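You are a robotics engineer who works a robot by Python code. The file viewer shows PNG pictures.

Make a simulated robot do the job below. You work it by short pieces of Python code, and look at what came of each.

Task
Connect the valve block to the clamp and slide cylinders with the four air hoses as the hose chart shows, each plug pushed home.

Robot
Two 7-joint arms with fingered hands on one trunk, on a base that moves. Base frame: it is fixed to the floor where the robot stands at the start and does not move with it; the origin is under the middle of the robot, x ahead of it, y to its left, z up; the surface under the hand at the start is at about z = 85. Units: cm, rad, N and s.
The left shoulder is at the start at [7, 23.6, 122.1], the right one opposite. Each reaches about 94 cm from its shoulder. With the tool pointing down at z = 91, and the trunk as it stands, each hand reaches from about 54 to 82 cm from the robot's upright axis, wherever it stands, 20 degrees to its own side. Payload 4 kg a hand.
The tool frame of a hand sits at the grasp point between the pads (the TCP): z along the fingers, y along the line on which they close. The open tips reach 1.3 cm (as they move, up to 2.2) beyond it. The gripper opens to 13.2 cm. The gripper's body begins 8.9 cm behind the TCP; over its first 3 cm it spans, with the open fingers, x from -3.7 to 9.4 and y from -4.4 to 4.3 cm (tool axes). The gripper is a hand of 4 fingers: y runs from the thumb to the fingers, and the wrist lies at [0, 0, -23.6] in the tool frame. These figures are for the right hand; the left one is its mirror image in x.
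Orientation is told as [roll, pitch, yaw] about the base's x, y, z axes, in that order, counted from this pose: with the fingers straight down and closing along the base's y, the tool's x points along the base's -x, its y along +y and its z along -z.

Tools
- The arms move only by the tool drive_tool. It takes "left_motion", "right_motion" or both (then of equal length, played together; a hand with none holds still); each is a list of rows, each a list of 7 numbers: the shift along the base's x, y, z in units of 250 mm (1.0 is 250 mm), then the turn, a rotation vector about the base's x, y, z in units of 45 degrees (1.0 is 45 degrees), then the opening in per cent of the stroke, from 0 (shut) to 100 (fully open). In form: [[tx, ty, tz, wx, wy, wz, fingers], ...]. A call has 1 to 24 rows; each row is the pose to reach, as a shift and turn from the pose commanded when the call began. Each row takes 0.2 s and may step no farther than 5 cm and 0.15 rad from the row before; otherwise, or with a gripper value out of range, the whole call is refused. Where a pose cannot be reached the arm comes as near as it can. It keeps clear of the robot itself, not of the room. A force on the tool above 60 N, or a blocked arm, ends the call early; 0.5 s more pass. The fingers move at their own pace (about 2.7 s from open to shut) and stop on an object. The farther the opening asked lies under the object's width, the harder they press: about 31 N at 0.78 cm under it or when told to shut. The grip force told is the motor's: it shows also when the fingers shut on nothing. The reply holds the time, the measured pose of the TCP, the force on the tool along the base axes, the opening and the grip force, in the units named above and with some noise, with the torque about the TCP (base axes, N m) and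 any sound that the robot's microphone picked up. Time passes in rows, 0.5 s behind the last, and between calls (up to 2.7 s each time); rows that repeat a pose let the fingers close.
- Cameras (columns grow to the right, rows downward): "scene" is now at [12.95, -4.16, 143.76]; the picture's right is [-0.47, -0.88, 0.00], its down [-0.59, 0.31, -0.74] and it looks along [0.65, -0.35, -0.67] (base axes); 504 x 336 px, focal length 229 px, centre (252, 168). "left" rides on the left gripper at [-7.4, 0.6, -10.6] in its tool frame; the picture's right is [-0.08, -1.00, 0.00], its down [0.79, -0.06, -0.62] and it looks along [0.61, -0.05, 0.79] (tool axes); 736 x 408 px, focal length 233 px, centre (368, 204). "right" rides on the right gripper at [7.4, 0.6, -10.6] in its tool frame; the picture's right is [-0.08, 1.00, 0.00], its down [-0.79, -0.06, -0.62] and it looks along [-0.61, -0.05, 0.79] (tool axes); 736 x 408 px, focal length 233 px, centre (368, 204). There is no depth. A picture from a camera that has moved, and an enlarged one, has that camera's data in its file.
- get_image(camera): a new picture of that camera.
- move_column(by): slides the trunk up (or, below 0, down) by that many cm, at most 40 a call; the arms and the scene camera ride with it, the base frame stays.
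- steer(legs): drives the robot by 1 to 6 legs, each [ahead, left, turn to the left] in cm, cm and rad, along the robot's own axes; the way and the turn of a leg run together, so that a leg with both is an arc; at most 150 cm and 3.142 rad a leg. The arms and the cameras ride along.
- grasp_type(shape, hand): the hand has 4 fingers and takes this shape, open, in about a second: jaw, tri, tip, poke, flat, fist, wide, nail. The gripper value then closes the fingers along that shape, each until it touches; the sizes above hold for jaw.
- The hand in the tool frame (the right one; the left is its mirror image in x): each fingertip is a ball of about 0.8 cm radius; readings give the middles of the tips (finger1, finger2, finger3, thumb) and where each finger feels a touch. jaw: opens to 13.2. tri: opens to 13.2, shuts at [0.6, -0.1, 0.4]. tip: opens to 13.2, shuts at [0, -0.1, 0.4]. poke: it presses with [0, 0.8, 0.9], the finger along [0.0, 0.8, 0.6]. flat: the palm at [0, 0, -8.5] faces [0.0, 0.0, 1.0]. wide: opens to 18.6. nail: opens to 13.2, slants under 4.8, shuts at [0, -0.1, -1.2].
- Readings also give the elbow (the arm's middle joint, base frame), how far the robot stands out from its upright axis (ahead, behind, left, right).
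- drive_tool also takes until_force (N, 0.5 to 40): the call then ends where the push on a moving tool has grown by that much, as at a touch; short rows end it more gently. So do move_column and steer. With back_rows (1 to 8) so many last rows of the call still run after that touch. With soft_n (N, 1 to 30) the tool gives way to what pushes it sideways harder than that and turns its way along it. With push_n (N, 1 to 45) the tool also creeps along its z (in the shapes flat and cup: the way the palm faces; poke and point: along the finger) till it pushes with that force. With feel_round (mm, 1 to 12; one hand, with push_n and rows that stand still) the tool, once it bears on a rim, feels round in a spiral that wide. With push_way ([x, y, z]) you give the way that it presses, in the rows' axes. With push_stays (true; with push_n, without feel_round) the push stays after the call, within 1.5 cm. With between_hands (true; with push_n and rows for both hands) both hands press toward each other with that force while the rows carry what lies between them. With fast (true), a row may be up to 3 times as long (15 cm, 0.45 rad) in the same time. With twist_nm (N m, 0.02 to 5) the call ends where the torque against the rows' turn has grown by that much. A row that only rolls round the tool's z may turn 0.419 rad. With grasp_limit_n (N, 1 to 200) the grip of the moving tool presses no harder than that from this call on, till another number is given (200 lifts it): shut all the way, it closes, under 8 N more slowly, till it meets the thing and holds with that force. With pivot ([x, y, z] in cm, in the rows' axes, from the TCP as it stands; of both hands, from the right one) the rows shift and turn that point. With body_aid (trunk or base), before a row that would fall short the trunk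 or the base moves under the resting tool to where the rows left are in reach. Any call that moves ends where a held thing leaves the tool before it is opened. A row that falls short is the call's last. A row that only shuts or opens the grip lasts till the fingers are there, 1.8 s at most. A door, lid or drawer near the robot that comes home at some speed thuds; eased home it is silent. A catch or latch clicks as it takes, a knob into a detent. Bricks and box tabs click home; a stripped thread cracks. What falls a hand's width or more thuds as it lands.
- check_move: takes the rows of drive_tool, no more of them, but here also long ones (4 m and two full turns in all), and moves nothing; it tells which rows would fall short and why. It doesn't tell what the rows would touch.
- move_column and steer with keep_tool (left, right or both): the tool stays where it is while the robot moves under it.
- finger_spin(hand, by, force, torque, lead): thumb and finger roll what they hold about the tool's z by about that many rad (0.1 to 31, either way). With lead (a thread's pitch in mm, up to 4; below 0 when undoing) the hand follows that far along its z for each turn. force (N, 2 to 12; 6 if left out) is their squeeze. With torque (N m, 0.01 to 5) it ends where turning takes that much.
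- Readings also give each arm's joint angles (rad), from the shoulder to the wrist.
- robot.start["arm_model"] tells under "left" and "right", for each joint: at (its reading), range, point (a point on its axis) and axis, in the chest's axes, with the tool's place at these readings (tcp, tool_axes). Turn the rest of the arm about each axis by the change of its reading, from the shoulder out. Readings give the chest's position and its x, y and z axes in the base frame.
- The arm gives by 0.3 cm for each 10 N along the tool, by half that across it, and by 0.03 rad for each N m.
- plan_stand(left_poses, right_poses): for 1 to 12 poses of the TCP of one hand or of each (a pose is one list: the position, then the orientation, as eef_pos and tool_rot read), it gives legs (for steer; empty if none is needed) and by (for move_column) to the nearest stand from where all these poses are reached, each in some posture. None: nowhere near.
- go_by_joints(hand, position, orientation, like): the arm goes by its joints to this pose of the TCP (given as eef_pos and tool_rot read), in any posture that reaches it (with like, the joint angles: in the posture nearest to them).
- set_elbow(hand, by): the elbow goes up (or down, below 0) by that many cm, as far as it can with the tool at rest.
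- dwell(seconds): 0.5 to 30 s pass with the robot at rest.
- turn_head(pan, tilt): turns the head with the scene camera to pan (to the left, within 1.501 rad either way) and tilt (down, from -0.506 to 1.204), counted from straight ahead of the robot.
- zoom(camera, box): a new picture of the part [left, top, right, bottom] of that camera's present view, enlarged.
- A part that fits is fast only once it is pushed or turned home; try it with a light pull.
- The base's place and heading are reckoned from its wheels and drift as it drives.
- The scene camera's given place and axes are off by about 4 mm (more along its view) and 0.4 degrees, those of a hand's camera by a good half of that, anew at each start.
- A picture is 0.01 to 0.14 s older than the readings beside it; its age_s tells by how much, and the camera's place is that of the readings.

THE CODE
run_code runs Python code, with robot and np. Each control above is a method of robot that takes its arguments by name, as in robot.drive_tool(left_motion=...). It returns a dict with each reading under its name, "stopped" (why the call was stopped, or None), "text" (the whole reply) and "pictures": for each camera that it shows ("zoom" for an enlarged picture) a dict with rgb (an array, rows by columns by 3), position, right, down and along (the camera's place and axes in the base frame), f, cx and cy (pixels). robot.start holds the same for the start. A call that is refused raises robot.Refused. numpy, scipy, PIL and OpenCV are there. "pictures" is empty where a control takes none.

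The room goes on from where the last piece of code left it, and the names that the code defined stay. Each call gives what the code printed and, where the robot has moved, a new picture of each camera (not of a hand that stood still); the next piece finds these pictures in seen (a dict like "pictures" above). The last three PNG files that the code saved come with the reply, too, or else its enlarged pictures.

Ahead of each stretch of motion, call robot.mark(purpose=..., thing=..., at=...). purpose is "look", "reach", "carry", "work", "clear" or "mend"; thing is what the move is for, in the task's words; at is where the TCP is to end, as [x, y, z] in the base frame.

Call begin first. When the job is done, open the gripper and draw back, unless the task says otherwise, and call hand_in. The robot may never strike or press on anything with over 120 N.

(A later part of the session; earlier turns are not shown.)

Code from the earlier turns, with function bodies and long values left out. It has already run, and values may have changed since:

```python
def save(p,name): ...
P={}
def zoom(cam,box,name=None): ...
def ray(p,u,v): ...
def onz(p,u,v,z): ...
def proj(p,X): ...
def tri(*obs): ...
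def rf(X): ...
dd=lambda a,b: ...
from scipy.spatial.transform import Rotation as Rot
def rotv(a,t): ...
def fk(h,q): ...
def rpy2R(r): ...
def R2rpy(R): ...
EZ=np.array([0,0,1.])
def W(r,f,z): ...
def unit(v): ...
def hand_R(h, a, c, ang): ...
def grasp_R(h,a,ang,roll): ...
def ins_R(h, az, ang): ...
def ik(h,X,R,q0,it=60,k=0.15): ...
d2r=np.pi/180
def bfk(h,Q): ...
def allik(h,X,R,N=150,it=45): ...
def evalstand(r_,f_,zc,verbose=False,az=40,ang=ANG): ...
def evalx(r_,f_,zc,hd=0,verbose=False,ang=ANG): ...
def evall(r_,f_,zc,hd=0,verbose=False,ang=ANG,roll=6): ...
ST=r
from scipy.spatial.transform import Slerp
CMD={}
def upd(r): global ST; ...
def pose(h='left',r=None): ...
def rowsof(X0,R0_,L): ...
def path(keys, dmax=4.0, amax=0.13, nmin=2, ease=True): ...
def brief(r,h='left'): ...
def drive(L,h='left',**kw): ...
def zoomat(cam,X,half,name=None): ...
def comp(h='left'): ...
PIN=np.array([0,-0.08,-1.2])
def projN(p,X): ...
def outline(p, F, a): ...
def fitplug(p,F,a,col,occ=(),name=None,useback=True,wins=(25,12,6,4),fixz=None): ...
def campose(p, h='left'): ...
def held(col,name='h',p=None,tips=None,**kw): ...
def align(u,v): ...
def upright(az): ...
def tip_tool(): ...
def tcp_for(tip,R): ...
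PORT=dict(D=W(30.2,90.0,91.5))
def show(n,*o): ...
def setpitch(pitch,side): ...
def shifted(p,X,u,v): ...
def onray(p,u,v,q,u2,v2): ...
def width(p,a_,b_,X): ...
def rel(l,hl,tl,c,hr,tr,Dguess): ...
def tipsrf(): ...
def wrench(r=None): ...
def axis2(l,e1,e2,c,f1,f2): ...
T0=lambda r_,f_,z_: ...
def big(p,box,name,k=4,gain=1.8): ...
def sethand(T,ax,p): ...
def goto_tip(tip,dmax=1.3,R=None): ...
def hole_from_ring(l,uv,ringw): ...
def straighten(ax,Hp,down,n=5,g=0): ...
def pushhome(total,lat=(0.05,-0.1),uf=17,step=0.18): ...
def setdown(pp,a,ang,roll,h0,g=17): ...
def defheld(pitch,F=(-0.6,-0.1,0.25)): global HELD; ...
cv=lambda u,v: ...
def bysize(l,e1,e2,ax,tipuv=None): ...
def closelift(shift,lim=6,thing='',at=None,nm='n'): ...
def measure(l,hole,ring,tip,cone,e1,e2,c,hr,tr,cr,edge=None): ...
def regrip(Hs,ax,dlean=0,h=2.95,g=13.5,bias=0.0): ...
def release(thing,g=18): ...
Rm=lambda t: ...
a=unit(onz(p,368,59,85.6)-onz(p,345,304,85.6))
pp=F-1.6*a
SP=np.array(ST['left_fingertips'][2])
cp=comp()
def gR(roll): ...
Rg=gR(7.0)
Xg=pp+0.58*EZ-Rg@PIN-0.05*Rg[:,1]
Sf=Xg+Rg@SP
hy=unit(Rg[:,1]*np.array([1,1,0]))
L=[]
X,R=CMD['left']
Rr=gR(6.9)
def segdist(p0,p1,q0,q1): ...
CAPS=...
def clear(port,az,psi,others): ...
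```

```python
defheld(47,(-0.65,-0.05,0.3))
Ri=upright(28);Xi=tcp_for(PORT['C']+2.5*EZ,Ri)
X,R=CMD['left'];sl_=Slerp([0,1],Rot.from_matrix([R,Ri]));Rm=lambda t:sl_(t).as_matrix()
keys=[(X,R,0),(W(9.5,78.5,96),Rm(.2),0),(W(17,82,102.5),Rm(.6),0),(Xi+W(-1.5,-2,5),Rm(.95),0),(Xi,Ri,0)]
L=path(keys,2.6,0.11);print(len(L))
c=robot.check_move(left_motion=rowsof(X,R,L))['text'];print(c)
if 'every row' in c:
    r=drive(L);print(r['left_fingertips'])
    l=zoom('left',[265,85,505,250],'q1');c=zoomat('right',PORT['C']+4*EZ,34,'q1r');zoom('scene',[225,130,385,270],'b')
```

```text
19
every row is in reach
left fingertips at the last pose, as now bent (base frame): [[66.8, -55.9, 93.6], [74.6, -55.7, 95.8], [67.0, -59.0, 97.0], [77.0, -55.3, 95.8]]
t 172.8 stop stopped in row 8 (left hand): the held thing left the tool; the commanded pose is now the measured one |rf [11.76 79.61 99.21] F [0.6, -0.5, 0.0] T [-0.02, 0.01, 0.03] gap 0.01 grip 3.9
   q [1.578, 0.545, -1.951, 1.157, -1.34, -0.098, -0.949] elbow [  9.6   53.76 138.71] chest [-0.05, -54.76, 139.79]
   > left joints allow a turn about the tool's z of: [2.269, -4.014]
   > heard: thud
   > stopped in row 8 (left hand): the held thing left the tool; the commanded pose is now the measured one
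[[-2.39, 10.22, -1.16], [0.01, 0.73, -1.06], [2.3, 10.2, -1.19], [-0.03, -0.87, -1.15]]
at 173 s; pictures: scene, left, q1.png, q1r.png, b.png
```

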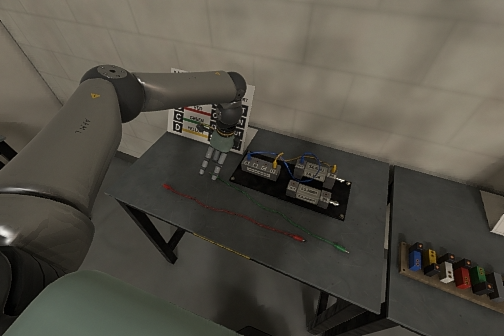

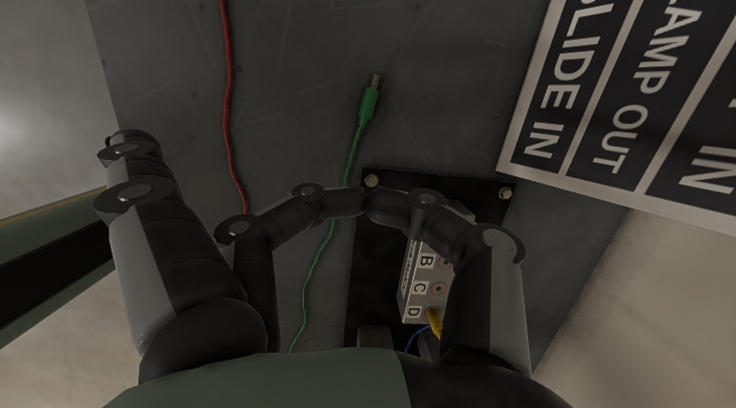

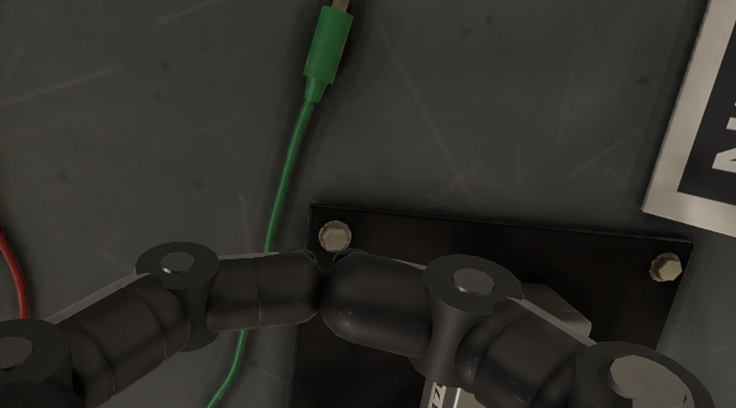

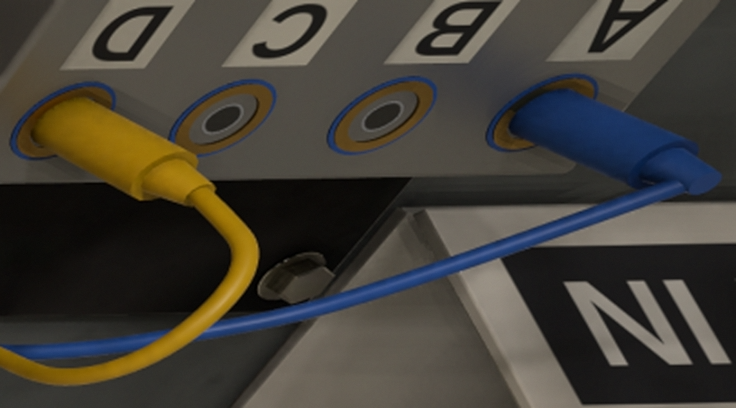

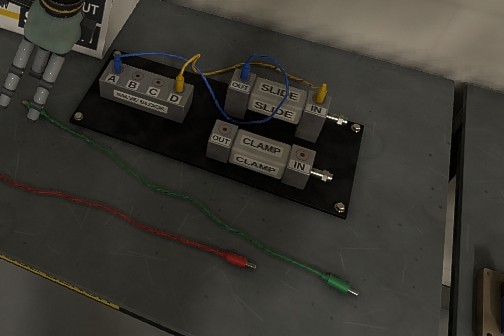

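```python
pl=seen['left'];p=P['q1']
F=onz(p,337,10,85.6);a=unit(onz(pl,377,75,85.6)-onz(pl,363,127,85.6));print(rf(F),rf(a))
print([rf(onz(pl,*uv,85.2)) for uv in ((228,50),(226,130),(236,180),(246,210))])
pp=F-1.6*a
X,R=CMD['left'];Rg=gR(7.0);Xh=pp-Rg@PIN-0.8*a+3.8*EZ
print(rf(pp+0.55*EZ-Rg@PIN+Rg@SP))
robot.mark(purpose='mend',thing='green hose plug, fallen back on the table',at=(pp+0.55*EZ-Rg@PIN).tolist())
L=path([(X,R,0),(Xh,Rg,17)],2,0.12)
r=drive(L);print(tipsrf());p=zoomat('left',pp,100,'p5')
X,R=CMD['left'];a0=a.copy()
for r_ in (8,5,2):
    a=unit(W(-1,-0.1,0));Re=gR(-1);Xe=W(r_,61,85.9)-Re@PIN
    print(r_,robot.check_move(left_motion=rowsof(X,R,path([(X,R,0),(Xe,Re,0)])))['text'][:200])
a=a0
```

```text
[ 5.72 80.34 85.6 ] [-0.99  0.15  0.  ]
[array([ 4.28, 66.67, 85.2 ]), array([11.5 , 65.81, 85.2 ]), array([16.85, 66.37, 85.2 ]), array([20.48, 67.21, 85.2 ])]
Traceback (most recent call last):
  File "code112", line 6, in <module>
    X,R=CMD['left'];Rg=gR(7.0);Xh=pp-Rg@PIN-0.8*a+3.8*EZ
                       ~~^^^^^
  File "code108", line 5, in gR
    if (Q@Rg)[2,1]*np.sign(roll)<0: Q=Q.T
        ~^~~
ValueError: matmul: Input operand 1 does not have enough dimensions (has 0, gufunc core with signature (n?,k),(k,m?)->(n?,m?) requires 1)
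at 173 s; pictures: none, as the robot has not moved
```

```python
def gR(a,ang,roll):
    a=unit(a*np.array([1,1,0]));R_=hand_R('left',a,EZ,ang*d2r);Q=rotv(a,roll*d2r)
    if (Q@R_)[2,1]*np.sign(roll)<0: Q=Q.T
    return Q@R_
def setdown(pp,a,ang,roll,h0,g=17,dy=-0.08):
    Rg=gR(a,ang,roll);Xg=pp+h0*EZ-Rg@PIN+dy*Rg[:,1]
    Xc=Xg+comp();X0,R0_=CMD['left']
    L=path([(X0,R0_,g),(Xc+1.3*EZ,Rg,g)],1.6,0.08,ease=False)+[(Xc+0.6*EZ,Rg,g),(Xc+0.2*EZ,Rg,g)]
    r=drive(L);X,R=CMD['left']
    r=drive([(X,R,g)]*4,push_n=4,push_way=[0,0,-1]);print(tipsrf(),rf(pose()[0]-Xg));return r
X,R=CMD['left'];Rg=gR(a,42,7.0);Xh=pp-Rg@PIN-0.8*a+3.8*EZ
print(rf(pp+0.55*EZ-Rg@PIN+Rg@SP))
robot.mark(purpose='mend',thing='green hose plug, fallen back on the table',at=(pp+0.55*EZ-Rg@PIN).tolist())
L=path([(X,R,0),(Xh,Rg,17)],2,0.12)
print(robot.check_move(left_motion=rowsof(X,R,L+[(pp+0.5*EZ-Rg@PIN,Rg,17)]))['text'][:200])
r=drive(L);print(tipsrf());p=zoomat('left',pp,100,'p5')
X,R=CMD['left']
for r_ in (8,5,2):
    Re=gR(W(-1,-0.1,0),40,-1);Xe=W(r_,61,85.9)-Re@PIN
    print(r_,robot.check_move(left_motion=rowsof(X,R,path([(X,R,0),(Xe,Re,0)])))['text'][:200])
```

```text
[ 7.24 69.57 85.78]
every row is in reach
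left fingertips at the last pose, as now bent (base frame): [[64.4, -28.7, 89.0], [71.7, -34.4, 86.1], [62.5, -31.2, 85.6], [73.1, -35.4, 86.0]]
t 174.8 stop None |rf [ 7.32 80.15 88.56] F [0.5, 0.1, -0.6] T [-0.05, -0.02, -0.01] gap 2.03 grip 0.0
   q [1.199, 0.01, -2.334, 0.354, -1.29, -0.244, -1.234] elbow [ 26.85  55.51 125.12] chest [-0.08, -54.81, 139.75]
   > left joints allow a turn about the tool's z of: [1.92, -6.283]
[array([ 5.02, 70.77, 92.11]), array([ 7.88, 78.23, 89.52]), array([ 8.08, 69.66, 88.9 ]), array([ 8.58, 82.12, 89.14])]
8 every row is in reach
left fingertips at the last pose, as now bent (base frame): [[44.9, -24.7, 87.3], [52.3, -28.3, 85.8], [43.9, -27.7, 83.9], [56.0, -29.5, 86.0]]
5 every row is in reach
left fingertips at the last pose, as now bent (base frame): [[45.9, -21.9, 87.3], [53.4, -25.5, 85.8], [45.0, -24.9, 83.9], [57.1, -26.7, 86.0]]
2 every row is in reach
left fingertips at the last pose, as now bent (base frame): [[47.0, -19.1, 87.3], [54.4, -22.7, 85.8], [46.0, -22.1, 83.9], [58.2, -23.9, 86.0]]
at 175 s; pictures: scene, left, p5.png
```

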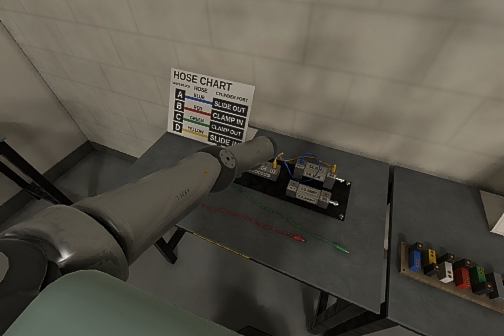

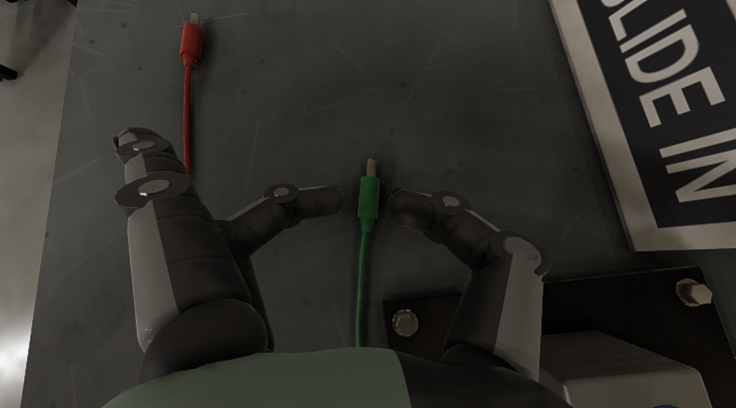

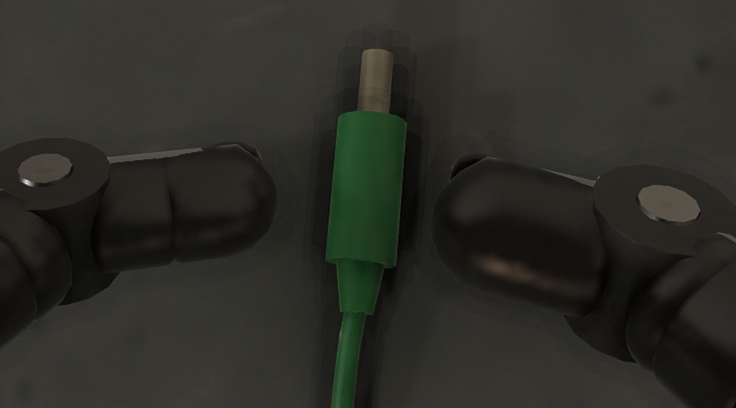

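```python
p=P['p5'];F=onz(p,372.5,119,85.6);a=unit(onz(p,378,52,85.6)-onz(p,355.5,313,85.6));print(rf(F),rf(a));pp=F-1.6*a
r=setdown(pp,a,42,6.8,0.55)
X,R=CMD['left']
r=drive([(X,R,0)]*3,grasp_limit_n=7,push_n=4,push_way=[0,0,-1]);print(r['left_fingertips'],tipsrf())
t=np.array(r['left_fingertips']);sep=t[1,1]-t[3,1];print(sep);zoomat('left',pp,85,'p6')
if sep>2.15:
    X,R=CMD['left'];a2=unit(W(-1,-0.12,0));Re=gR(a2,42,6.8);pe=W(7.5,61.8,85.6);Xe=pe+0.62*EZ-Re@PIN
    sl_=Slerp([0,1],Rot.from_matrix([R,Re]));Rm=lambda t:sl_(t).as_matrix()
    robot.mark(purpose='mend',thing='green hose plug, to the table edge for a firm grip',at=Xe.tolist())
    L=[(X+0.6*EZ,R,0)]+path([(X+0.6*EZ,R,0),(X+W(0,-2,1.7),Rm(.1),0),(Xe+W(0,2,1.7),Rm(.9),0),(Xe+0.15*EZ,Re,0)],2.2,0.1)
    r=drive(L);print(r['left_fingertips'],tipsrf());zoomat('left',pe,85,'p7')
```

```text
[ 5.69 80.36 85.6 ] [-0.98  0.19  0.  ]
t 176.4 stop None |rf [ 6.33 80.06 85.4 ] F [1.4, -0.5, -0.4] T [0.03, 0.04, 0.0] gap 2.13 grip 0.0
   q [1.075, -0.012, -2.046, 0.115, -1.145, -0.487, -1.524] elbow [ 28.46  53.91 122.12] chest [-0.12, -54.89, 139.84]
   > left joints allow a turn about the tool's z of: [1.396, -4.538]
t 177.6 stop None |rf [ 6.51 80.06 85.4 ] F [0.5, 0.6, 4.9] T [-0.03, 0.0, -0.01] gap 2.26 grip 0.1
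   q [1.07, -0.012, -1.988, 0.098, -1.124, -0.534, -1.569] elbow [ 28.42  53.89 121.98] chest [-0.25, -54.8, 139.83]
   > left_touch: [-, -, [2.83, 10.21, -0.73], [0.52, -2.15, -0.49]]
   > left joints allow a turn about the tool's z of: [1.396, -4.712]
[array([ 3.87, 70.75, 88.89]), array([ 7.  , 78.12, 86.35]), array([ 6.87, 69.39, 85.62]), array([ 7.84, 81.98, 85.99])] [ 0.14 -0.07  0.05]
t 179.5 stop None |rf [ 6.59 79.9  85.4 ] F [-1.0, -0.5, 2.2] T [0.12, 0.31, 0.09] gap 0.74 grip 6.5
   q [1.068, -0.012, -1.944, 0.089, -1.121, -0.565, -1.6] elbow [ 28.19  53.74 122.14] chest [-0.23, -54.8, 139.82]
   > left_touch: [-, [0.09, 0.4, -0.79], [2.77, 9.87, -0.61], [0.07, -0.75, -0.91]]
   > left joints allow a turn about the tool's z of: [1.396, -4.712]
[[-2.29, 8.65, -0.03], [0.0, 0.98, -1.09], [2.3, 10.02, -1.02], [-0.08, -1.47, -1.26]] [array([ 3.52, 71.98, 88.22]), array([ 7.22, 78.88, 86.25]), array([ 6.93, 69.58, 85.67]), array([ 7.75, 81.28, 86.1 ])]
2.45
t 182.2 stop None |rf [ 6.4  61.4  85.54] F [0.2, -0.3, -0.3] T [0.01, 0.02, 0.0] gap 0.66 grip 3.2
   q [1.312, 0.307, -2.381, 1.223, -1.457, -0.272, -0.436] elbow [ 16.69  55.22 129.37] chest [-0.14, -54.74, 139.74]
   > left_touch: [-, [0.24, 0.45, -0.85], -, [0.2, -0.7, -1.0]]
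   > left joints allow a turn about the tool's z of: [2.618, -3.316]
[[-2.27, 8.94, -0.21], [0.0, 0.98, -1.09], [2.25, 8.98, -0.28], [-0.08, -1.47, -1.26]] [array([ 6.05, 52.62, 88.36]), array([ 7.31, 60.6 , 86.37]), array([ 9.15, 52.56, 85.06]), array([ 7.1 , 63.05, 86.27])]
at 182 s; pictures: scene, left, p6.png, p7.png
```

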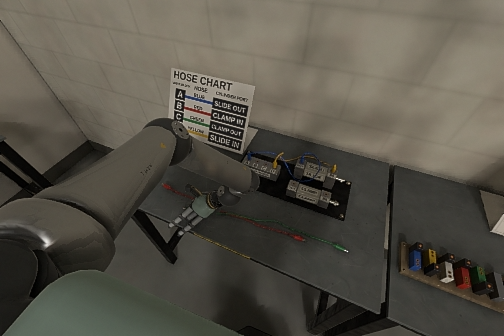

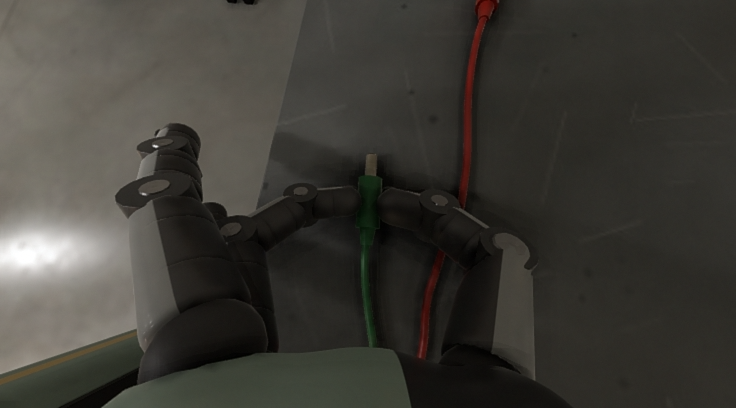

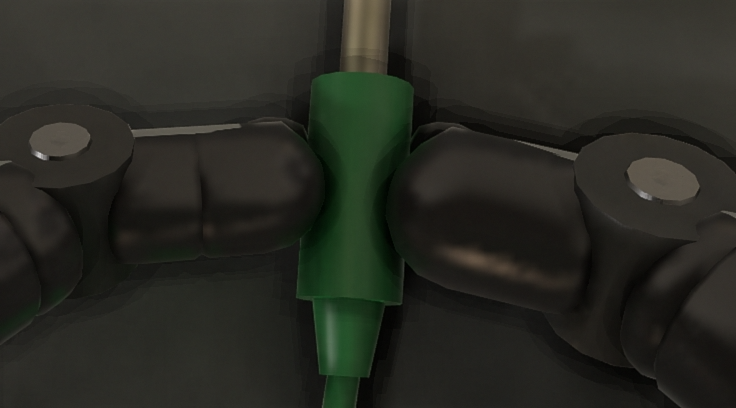

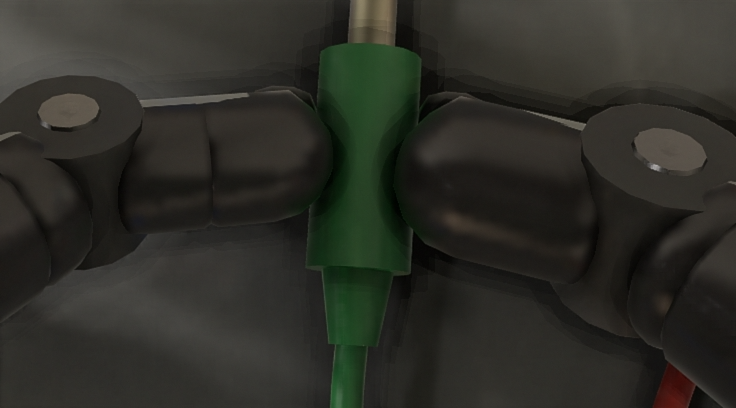

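```python
p=P['p7'];F=onz(p,370.5,52,85.65);a=unit(F-onz(p,353,344,85.65));print(rf(F),rf(a));pp=F-1.6*a;pp[2]=85.6
X,R=CMD['left'];Rg=gR(a,39,-1.0);Xg=pp+0.42*EZ-Rg@PIN+0.1*Rg[:,1];Xc=Xg+comp()
L=[(X-0.1*EZ,R,14)]+path([(X-0.1*EZ,R,14),(Xc,Rg,15)],1,0.06,ease=False)
print(robot.check_move(left_motion=rowsof(X,R,L))['text'][:200])
r=drive(L);X,R=CMD['left']
r=drive([(X,R,15)]*4,push_n=4,push_way=[0,0,-1]);print(tipsrf())
zoomat('left',pp,85,'p8')
```

```text
[ 5.57 61.51 85.65] [-0.99 -0.11  0.  ]
every row is in reach
left fingertips at the last pose, as now bent (base frame): [[47.1, -24.0, 86.9], [54.2, -28.0, 85.9], [46.3, -26.8, 83.3], [56.6, -28.8, 86.1]]
t 183.4 stop None |rf [ 6.19 61.52 85.4 ] F [-0.5, 1.3, 1.7] T [-0.05, 0.12, -0.02] gap 1.73 grip 0.1
   q [1.293, 0.295, -2.402, 1.271, -1.473, -0.379, -0.262] elbow [ 17.05  55.04 128.3 ] chest [-0.29, -54.61, 139.69]
   > left_touch: [-, -, [2.84, 6.74, -3.13], -]
   > left joints allow a turn about the tool's z of: [2.793, -3.142]
t 184.3 stop None |rf [ 6.35 61.43 85.15] F [0.3, 0.0, 4.6] T [-0.03, 0.05, -0.02] gap 2.0 grip 0.1
   q [1.288, 0.291, -2.403, 1.26, -1.471, -0.38, -0.262] elbow [ 16.91  54.76 128.31] chest [-0.32, -54.61, 139.7]
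   > left_touch: [-, [0.51, 1.23, -0.33], -, [0.53, -1.31, -0.31]]
   > left joints allow a turn about the tool's z of: [2.793, -3.142]
[array([ 6.94, 51.11, 87.49]), array([ 7.42, 59.68, 85.77]), array([ 9.81, 51.52, 83.88]), array([ 7.19, 63.45, 86.03])]
at 184 s; pictures: scene, left, p8.png
```

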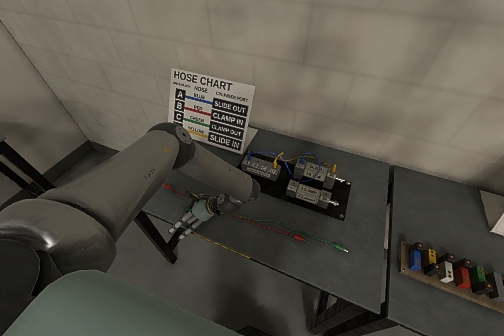

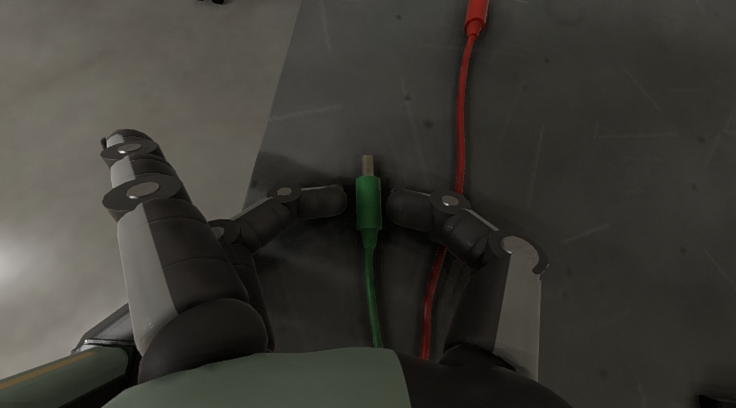

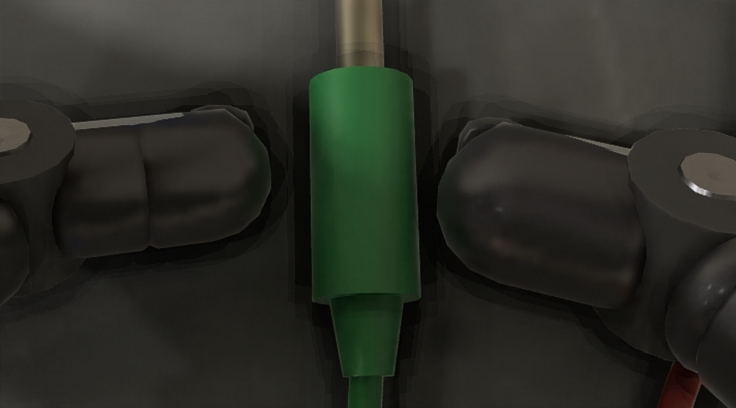

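```python
X,R=CMD['left'];X=X-0.25*a
r=drive([(X,R,14),(X,R,0),(X,R,0)],grasp_limit_n=24,push_n=4,push_way=[0,0,-1]);print(r['left_fingertips'],tipsrf())
t=np.array(r['left_fingertips']);sep=t[1,1]-t[3,1];print(sep)
if sep>2.15:
    X,R=CMD['left']
    robot.mark(purpose='carry',thing='green hose plug to valve port C',at=(PORT['C']+1.2*EZ).tolist())
    r=drive([(X+dz*EZ-0.25*dz*a,R,0) for dz in (0.6,1.4,2.6,4.2)]);print(r['left_fingertips'])
    X,R=pose();zoomat('left',X+R@PIN,85,'p9')
```

```text
t 185.4 stop None |rf [ 6.61 61.62 85.11] F [0.8, 0.1, 0.6] T [-0.02, -0.02, 0.03] gap 1.05 grip 20.5
   q [1.288, 0.288, -2.4, 1.26, -1.473, -0.379, -0.258] elbow [ 17.13  55.02 128.27] chest [-0.29, -54.62, 139.69]
   > left_touch: [-, [0.07, 0.49, -0.99], -, [0.41, -0.83, -0.93]]
   > left joints allow a turn about the tool's z of: [2.793, -3.142]
[[-2.23, 9.75, -0.79], [0.05, 1.22, -1.09], [2.33, 10.17, -1.05], [0.0, -1.48, -1.3]] [array([ 6.86, 51.78, 87.09]), array([ 7.62, 60.48, 85.72]), array([ 9.94, 51.77, 83.69]), array([ 7.47, 63.17, 85.96])]
2.7
t 187.4 stop None |rf [ 7.57 61.78 89.18] F [0.3, -0.7, 0.2] T [0.03, -0.02, -0.03] gap 0.81 grip 10.8
   q [1.438, 0.246, -2.513, 1.433, -1.463, -0.251, -0.155] elbow [ 18.19  56.73 132.57] chest [-0.17, -54.79, 139.54]
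   > left_touch: [-, [-0.02, 0.51, -0.91], -, [0.16, -0.72, -1.09]]
   > left joints allow a turn about the tool's z of: [2.793, -3.142]
[[-2.28, 7.91, 0.44], [-0.04, 1.09, -1.07], [2.3, 8.26, 0.19], [-0.09, -1.38, -1.36]]
at 187 s; pictures: scene, left, p9.png
```

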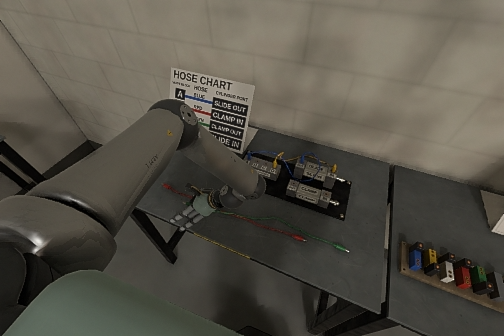

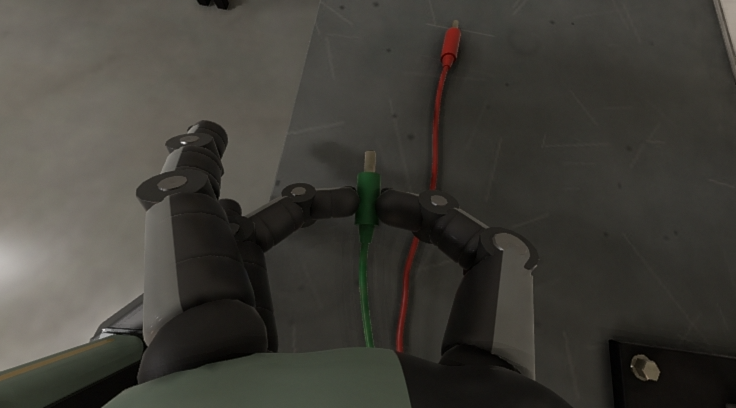

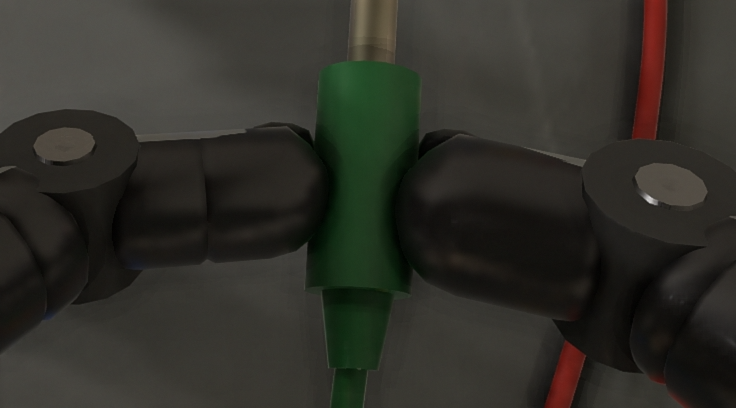

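```python
defheld(43,(-0.58,-0.1,0.25))
Ri=upright(30);Xi=tcp_for(PORT['C']+2.5*EZ,Ri)
X,R=CMD['left'];sl_=Slerp([0,1],Rot.from_matrix([R,Ri]));Rm=lambda t:sl_(t).as_matrix()
keys=[(X,R,0),(W(14,64.5,95),Rm(.18),0),(W(22.5,73,100.5),Rm(.55),0),(Xi+W(-.3,-4,5.5),Rm(.93),0),(Xi,Ri,0)]
L=path(keys,2.6,0.1);print(len(L))
c=robot.check_move(left_motion=rowsof(X,R,L))['text'];print(c)
if 'every row' in c:
    r=drive(L);print(r['left_fingertips'])
    l=zoom('left',[265,85,505,250],'q1');c=zoomat('right',PORT['C']+4*EZ,34,'q1r');zoom('scene',[225,130,385,270],'b')
```

```text
20
every row is in reach
left fingertips at the last pose, as now bent (base frame): [[67.7, -56.4, 93.2], [74.5, -55.9, 95.7], [67.9, -59.6, 96.5], [77.0, -55.3, 95.9]]
t 192.5 stop None |rf [26.39 90.71 94.91] F [-0.4, 0.1, -0.3] T [0.0, 0.0, -0.02] gap 0.69 grip 10.5
   q [1.321, 0.546, -1.892, 0.829, -0.459, 0.616, -0.513] elbow [  9.64  52.55 131.24] chest [-0.04, -54.71, 139.73]
   > left_touch: [-, [0.12, 0.5, -0.8], -, [0.14, -0.68, -0.89]]
   > left joints allow a turn about the tool's z of: [3.142, -4.363]
[[-2.29, 7.83, 0.4], [-0.04, 1.09, -1.07], [2.29, 7.73, 0.49], [-0.04, -1.42, -1.33]]
at 193 s; pictures: scene, left, q1.png, q1r.png, b.png
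```

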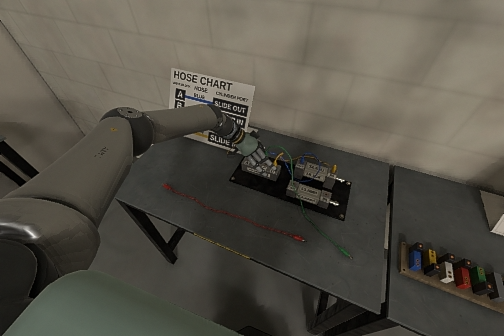

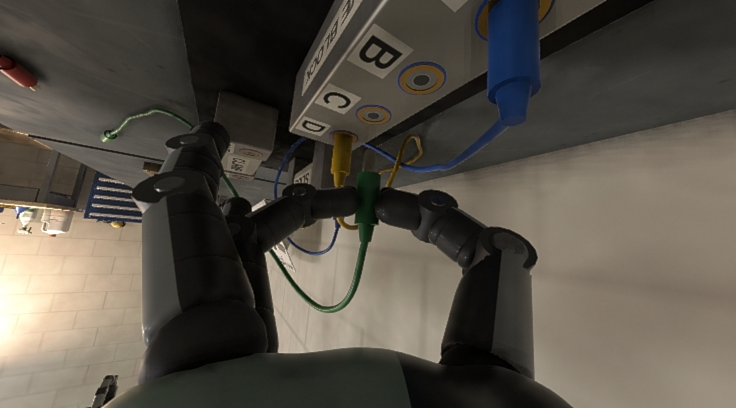

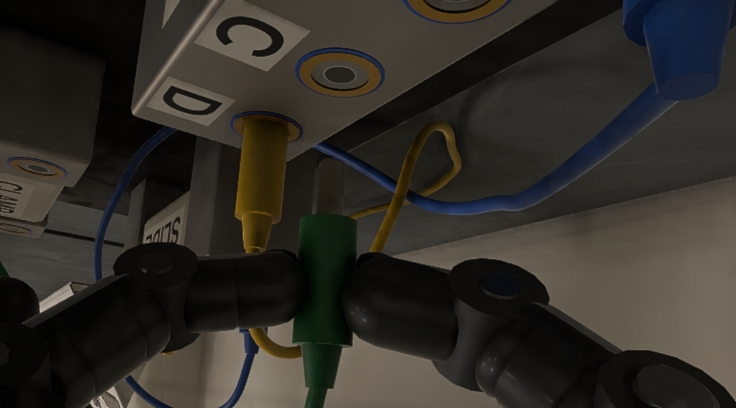

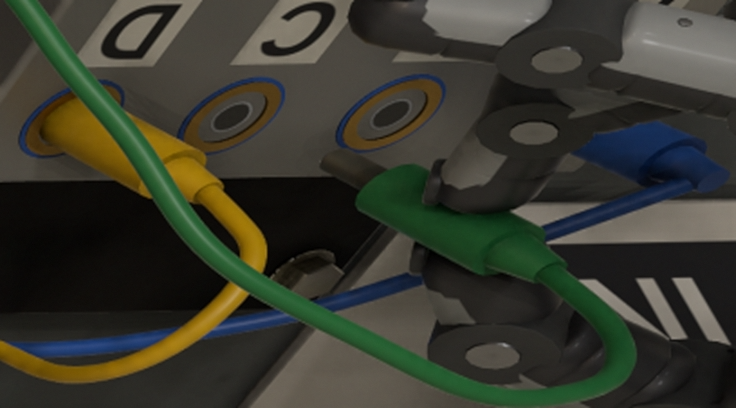

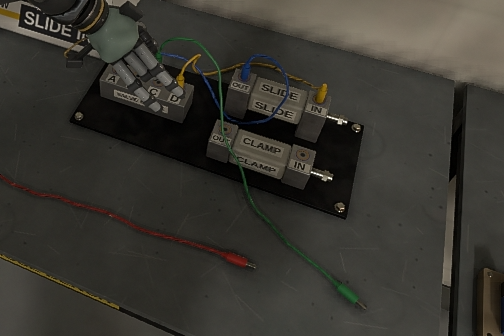

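```python
Hs,T,ax=measure(l,(340,74),((295,69),(385.5,73)),(331,161),(320,385),(299,217),(357,221),c,(231,115),(337,162),(549,273))
PORT['C']=Hs.copy();sethand(T,ax,l)
r=drive(goto_tip(Hs+0.45*EZ,1.0))
l=zoomat('left',Hs+2.2*EZ,100,'q2');c=zoomat('right',Hs+2.2*EZ,30,'q2r')
```

```text
up axis rfz [-0.022, 0.019, 1.0] tilt 1.6835691120271858
pitch 42.4 side 0.2
hole [26.06 90.64 90.47]
by size [ 0.02 -0.05  2.14]
by right [-0.23 -0.21  2.26] [-1.6 -9.3]
t 197.0 stop None |rf [26.46 90.99 92.99] F [-1.2, 0.0, -0.8] T [0.01, -0.02, 0.03] gap 0.69 grip 10.9
   q [1.29, 0.518, -1.897, 0.789, -0.428, 0.6, -0.532] elbow [ 10.33  52.95 129.8 ] chest [-0.03, -54.73, 139.73]
   > left_touch: [-, [0.12, 0.54, -0.81], -, [0.12, -0.78, -0.88]]
   > left joints allow a turn about the tool's z of: [3.142, -4.189]
at 198 s; pictures: scene, left, q2.png, q2r.png
```

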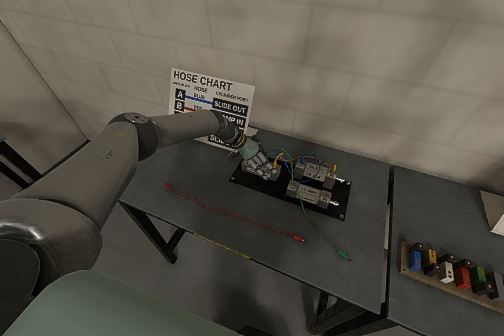

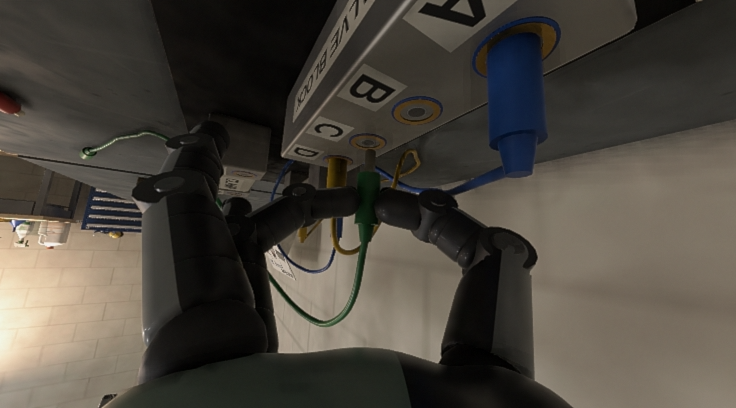

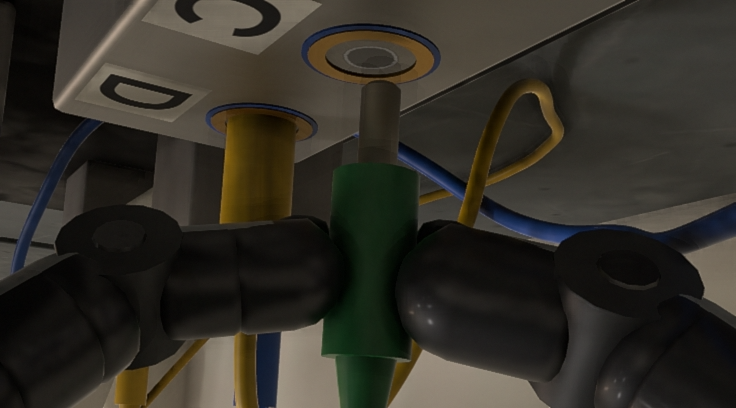

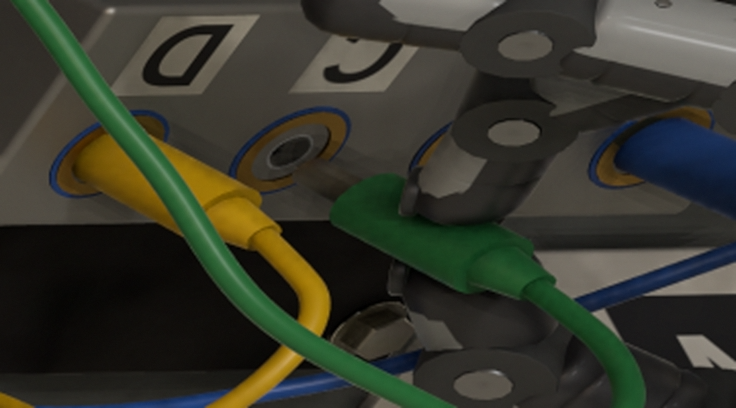

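```python
l=zoom('left',[265,85,505,250],'q2');c=zoomat('right',PORT['C']+4*EZ,34,'q2r')
Hs,T,ax=measure(l,(371.5,57),((302,50),(441,58)),(381,88),(366,357),(333,169),(419,175),c,(290,151),(318,172),(538,287))
```

```text
up axis rfz [0.027, -0.005, 1.0] tilt 1.573761952179535
pitch 43.7 side -0.8
hole [22.24 88.9  90.88]
by size [0.08 0.26 0.38]
by right [-0.15  0.08  0.54] [-1.21 -7.35]
at 201 s; pictures: q2.png, q2r.png
```

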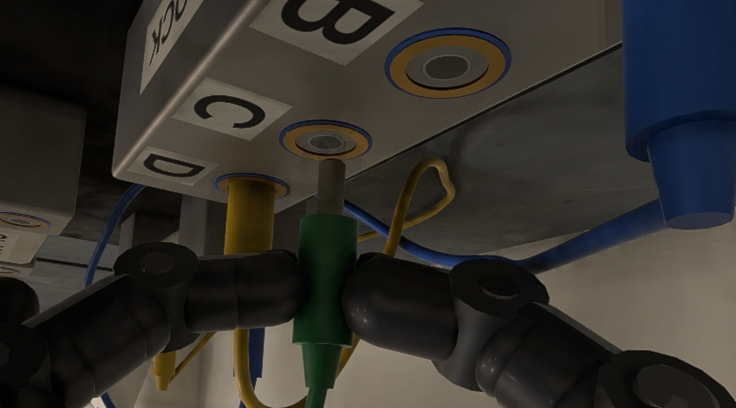

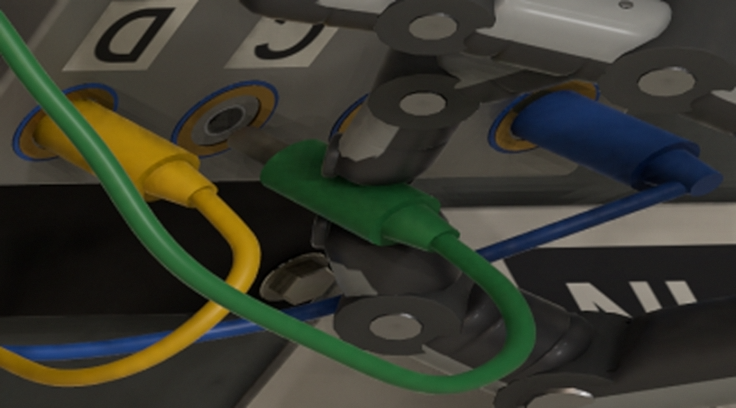

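```python
p=robot.get_image(camera='left')['pictures']['left'];u,v=proj(p,PORT['C']);print(u,v)
l=zoom('left',[u-80,v-14,u+80,v+75],'q2');c=zoomat('right',PORT['C']+2*EZ,30,'q2r')
```

```text
369.0546251374275 143.60960319420576
at 204 s; pictures: q2.png, q2r.png
```

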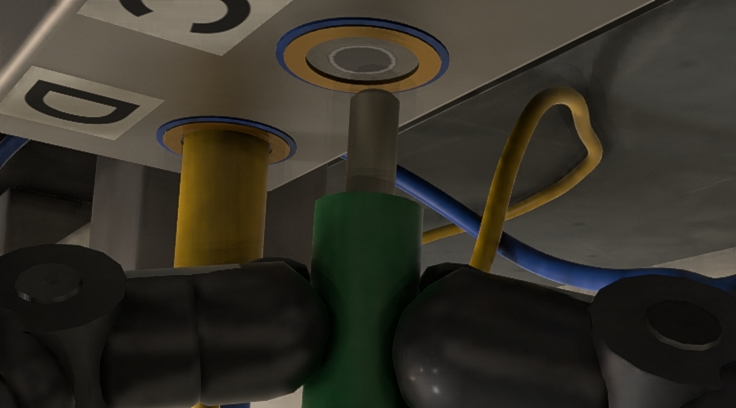

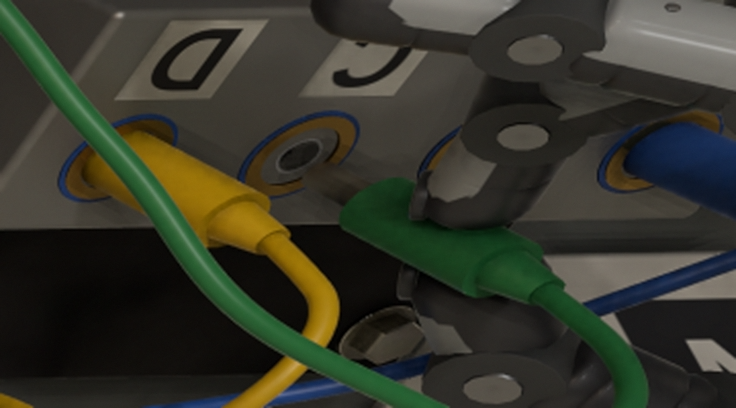

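```python
Hs,T,ax=measure(l,(362,59),((277,54),(450,61)),(374.5,97.5),(355.2,432.5),(314,198.4),(421,206),c,(299,155),(327,176),(547,292))
X,R=pose();print(rf(R[:,1]),rf(R[:,2]))
print(rf(comp()))
```

```text
up axis rfz [0.019, 0.001, 1.0] tilt 1.1049321544345967
pitch 43.5 side -0.2
hole [26.17 90.63 90.37]
by size [0.05 0.24 0.42]
by right [-0.17  0.1   0.52] [-0.98 -5.35]
[ 0.5  -0.86 -0.01] [ 0.58  0.34 -0.74]
[ 0.01 -0.02  0.19]
at 204 s; pictures: none, as the robot has not moved
```

```python
X,R=CMD['left'];sh=W(0.06,-0.14,0)
robot.mark(purpose='work',thing='green hose plug into port C',at=(pose()[0]+sh-2.0*EZ).tolist())
L=[(X+sh-0.1*EZ,R,0)]+[(X+sh-dz*EZ,R,0) for dz in (0.3,0.5,0.7,0.9,1.1,1.25)]
r=drive(L,until_force=5,grasp_limit_n=28);wrench();print(r['left_fingertips'])
p=robot.get_image(camera='left')['pictures']['left'];u,v=proj(p,PORT['C'])
l=zoom('left',[u-110,v-20,u+110,v+102],'q2');c=zoomat('right',PORT['C']+2*EZ,30,'q2r')
```

```text
t 206.3 stop stopped in row 7 (left hand): the force on the tool changed by as much as was asked; the commanded pose now lies on the row's line, as far along as the tool got |rf [26.3  90.8  92.08] F [-0.7, -0.6, 1.1] T [0.01, 0.02, -0.01] gap 0.47 grip 26.4
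   q [1.271, 0.503, -1.899, 0.756, -0.417, 0.613, -0.538] elbow [ 10.84  52.96 129.43] chest [-0.12, -54.69, 139.77]
   > left_touch: [-, [-0.08, 0.6, -0.6], -, [0.06, -0.77, -0.65]]
   > left joints allow a turn about the tool's z of: [3.142, -4.189]
   > stopped in row 7 (left hand): the force on the tool changed by as much as was asked; the commanded pose now lies on the row's line, as far along as the tool got
   F rfz [ 0.81 -0.45  1.1 ] T at pinch [-0.02 -0.01 -0.01] pinch [25.59 90.57 92.9 ]
[[-2.29, 7.83, 0.4], [0.02, 1.02, -1.02], [2.29, 7.73, 0.49], [0.02, -1.34, -1.16]]
at 207 s; pictures: scene, left, q2.png, q2r.png
```

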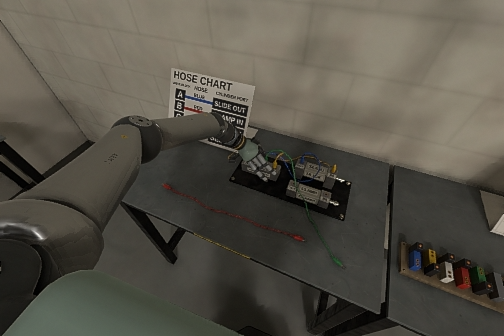

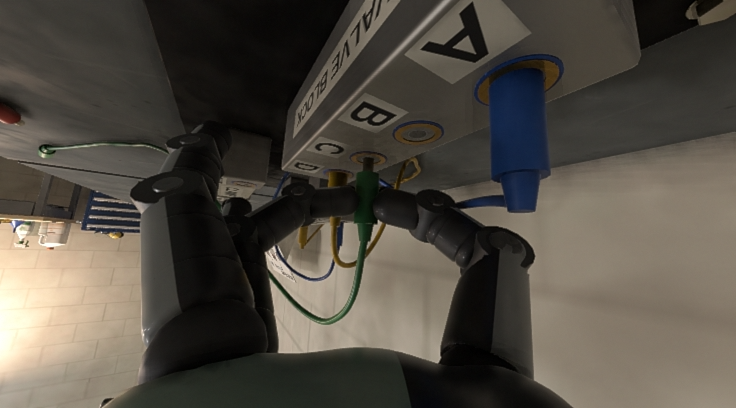

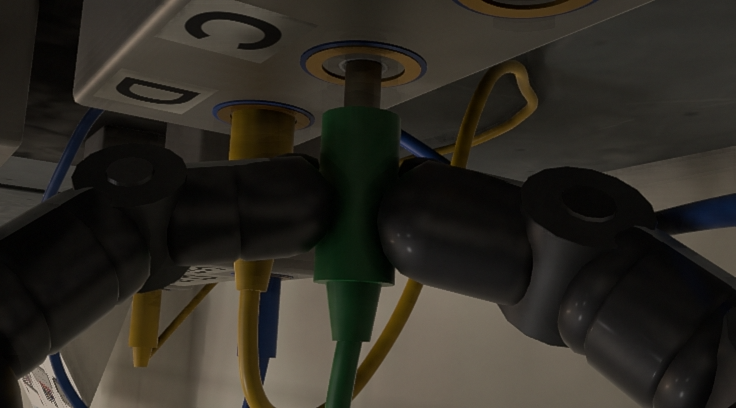

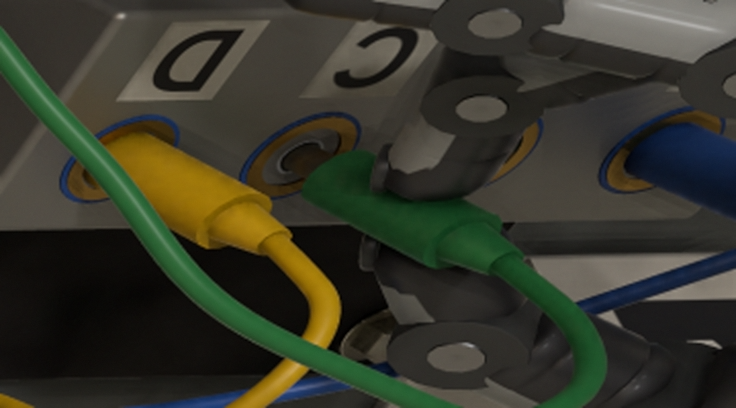

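```python
ax=axis2(l,(363,66),(352,340),c,(299,155),(506,262))
if np.degrees(np.arccos(ax[2]))<3:
    r=pushhome(2.0,lat=(0.05,-0.1),uf=16)
    l=zoomat('left',PORT['C']+1.2*EZ,110,'q2');c=zoomat('right',PORT['C']+2*EZ,30,'q2r')
```

```text
up axis rfz [-0.009, 0.007, 1.0] tilt 0.6258685931619742
t 212.6 stop stopped in row 11 (left hand): the force on the tool changed by as much as was asked; the commanded pose now lies on the row's line, as far along as the tool got |rf [26.51 90.79 91.25] F [-2.3, -0.8, 2.0] T [-0.03, 0.02, 0.02] gap 0.47 grip 28.6
   q [1.251, 0.48, -1.901, 0.712, -0.407, 0.628, -0.543] elbow [ 11.9   52.96 128.71] chest [-0.16, -54.68, 139.75]
   > left_touch: [-, [-0.06, 0.65, -0.46], -, [-0.01, -0.62, -0.58]]
   > left joints allow a turn about the tool's z of: [3.142, -4.189]
   > heard: snap
   > stopped in row 11 (left hand): the force on the tool changed by as much as was asked; the commanded pose now lies on the row's line, as far along as the tool got
   F rfz [ 1.56 -1.87  2.  ] T at pinch [-0.02 -0.06  0.  ] pinch [25.81 90.56 92.07]
[ 0.22 -0.   -0.83] [array([29.22, 83.32, 89.37]), array([26.44, 89.57, 92.01]), array([32.15, 85.12, 92.4 ]), array([25.18, 91.56, 92.12])]
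at 213 s; pictures: scene, left, q2.png, q2r.png
```

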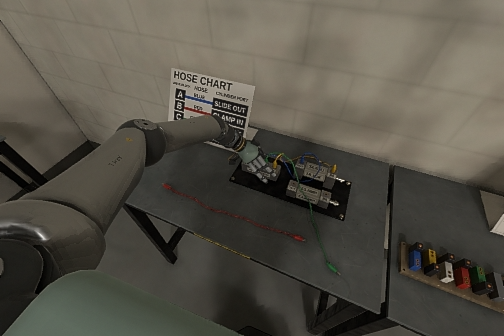

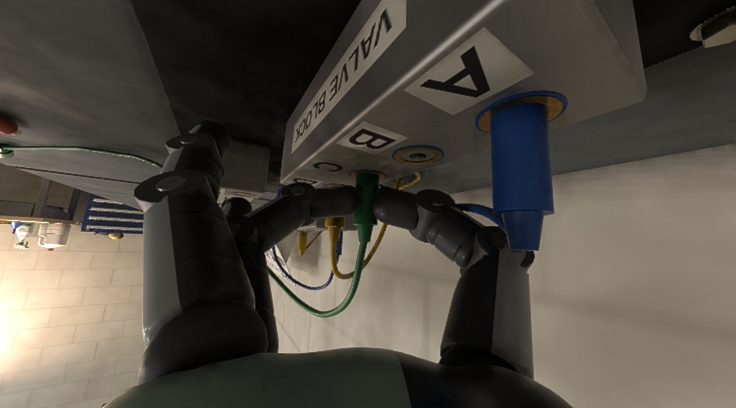

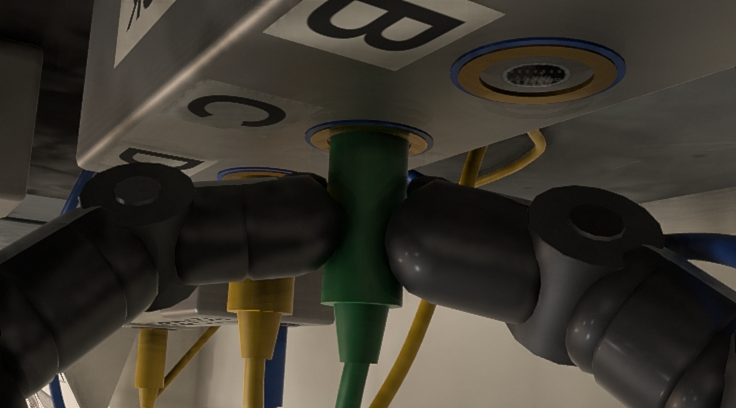

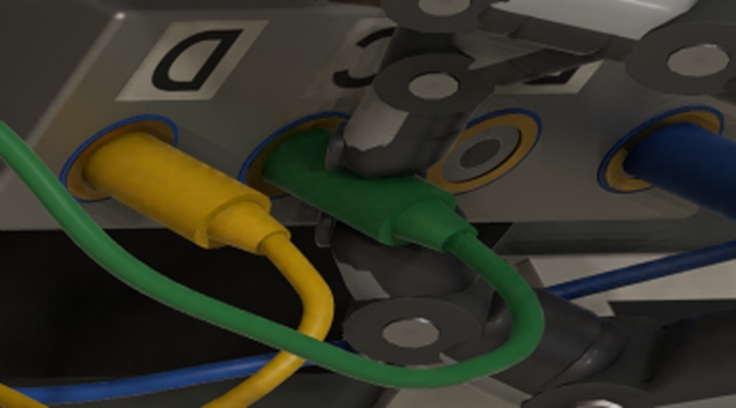

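```python
r=release('green hose plug in port C')
s=zoom('scene',[215,135,365,285],'s1');c=zoomat('right',W(45,78,88),170,'q2r')
```

```text
t 214.8 stop None |rf [23.82 89.35 98.05] F [-0.6, 0.0, -0.4] T [-0.02, -0.01, -0.01] gap 2.47 grip 0.1
   q [1.384, 0.674, -1.871, 1.005, -0.508, 0.545, -0.538] elbow [  6.11  50.7  133.61] chest [-0.2, -54.59, 139.72]
   > left joints allow a turn about the tool's z of: [2.967, -4.538]
at 215 s; pictures: scene, left, s1.png, q2r.png
```

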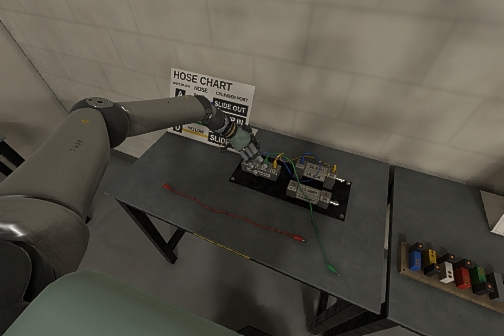

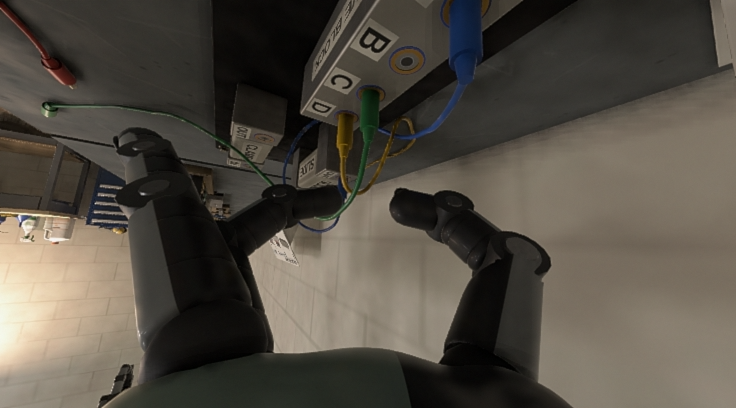

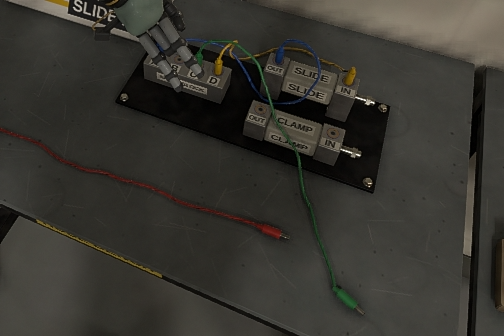

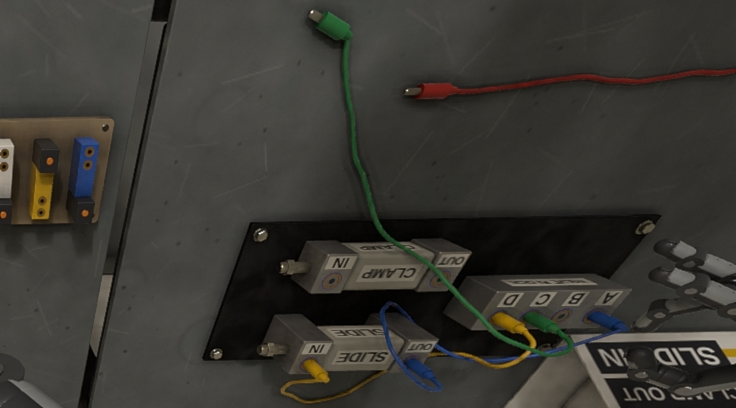

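```python
g0=onz(c,330,27,85.6);print(rf(g0),rf(onz(s,347,299,85.6)))
s2=zoomat('scene',onz(s,347,299,85.6),42,'s2');c2=zoomat('right',g0,60,'c2')
print('right cam',rf(c2['position']))
```

```text
[60.16 62.41 85.6 ] [60.82 63.03 85.6 ]
right cam [ 97.3   61.33 145.26]
at 215 s; pictures: s2.png, c2.png
```

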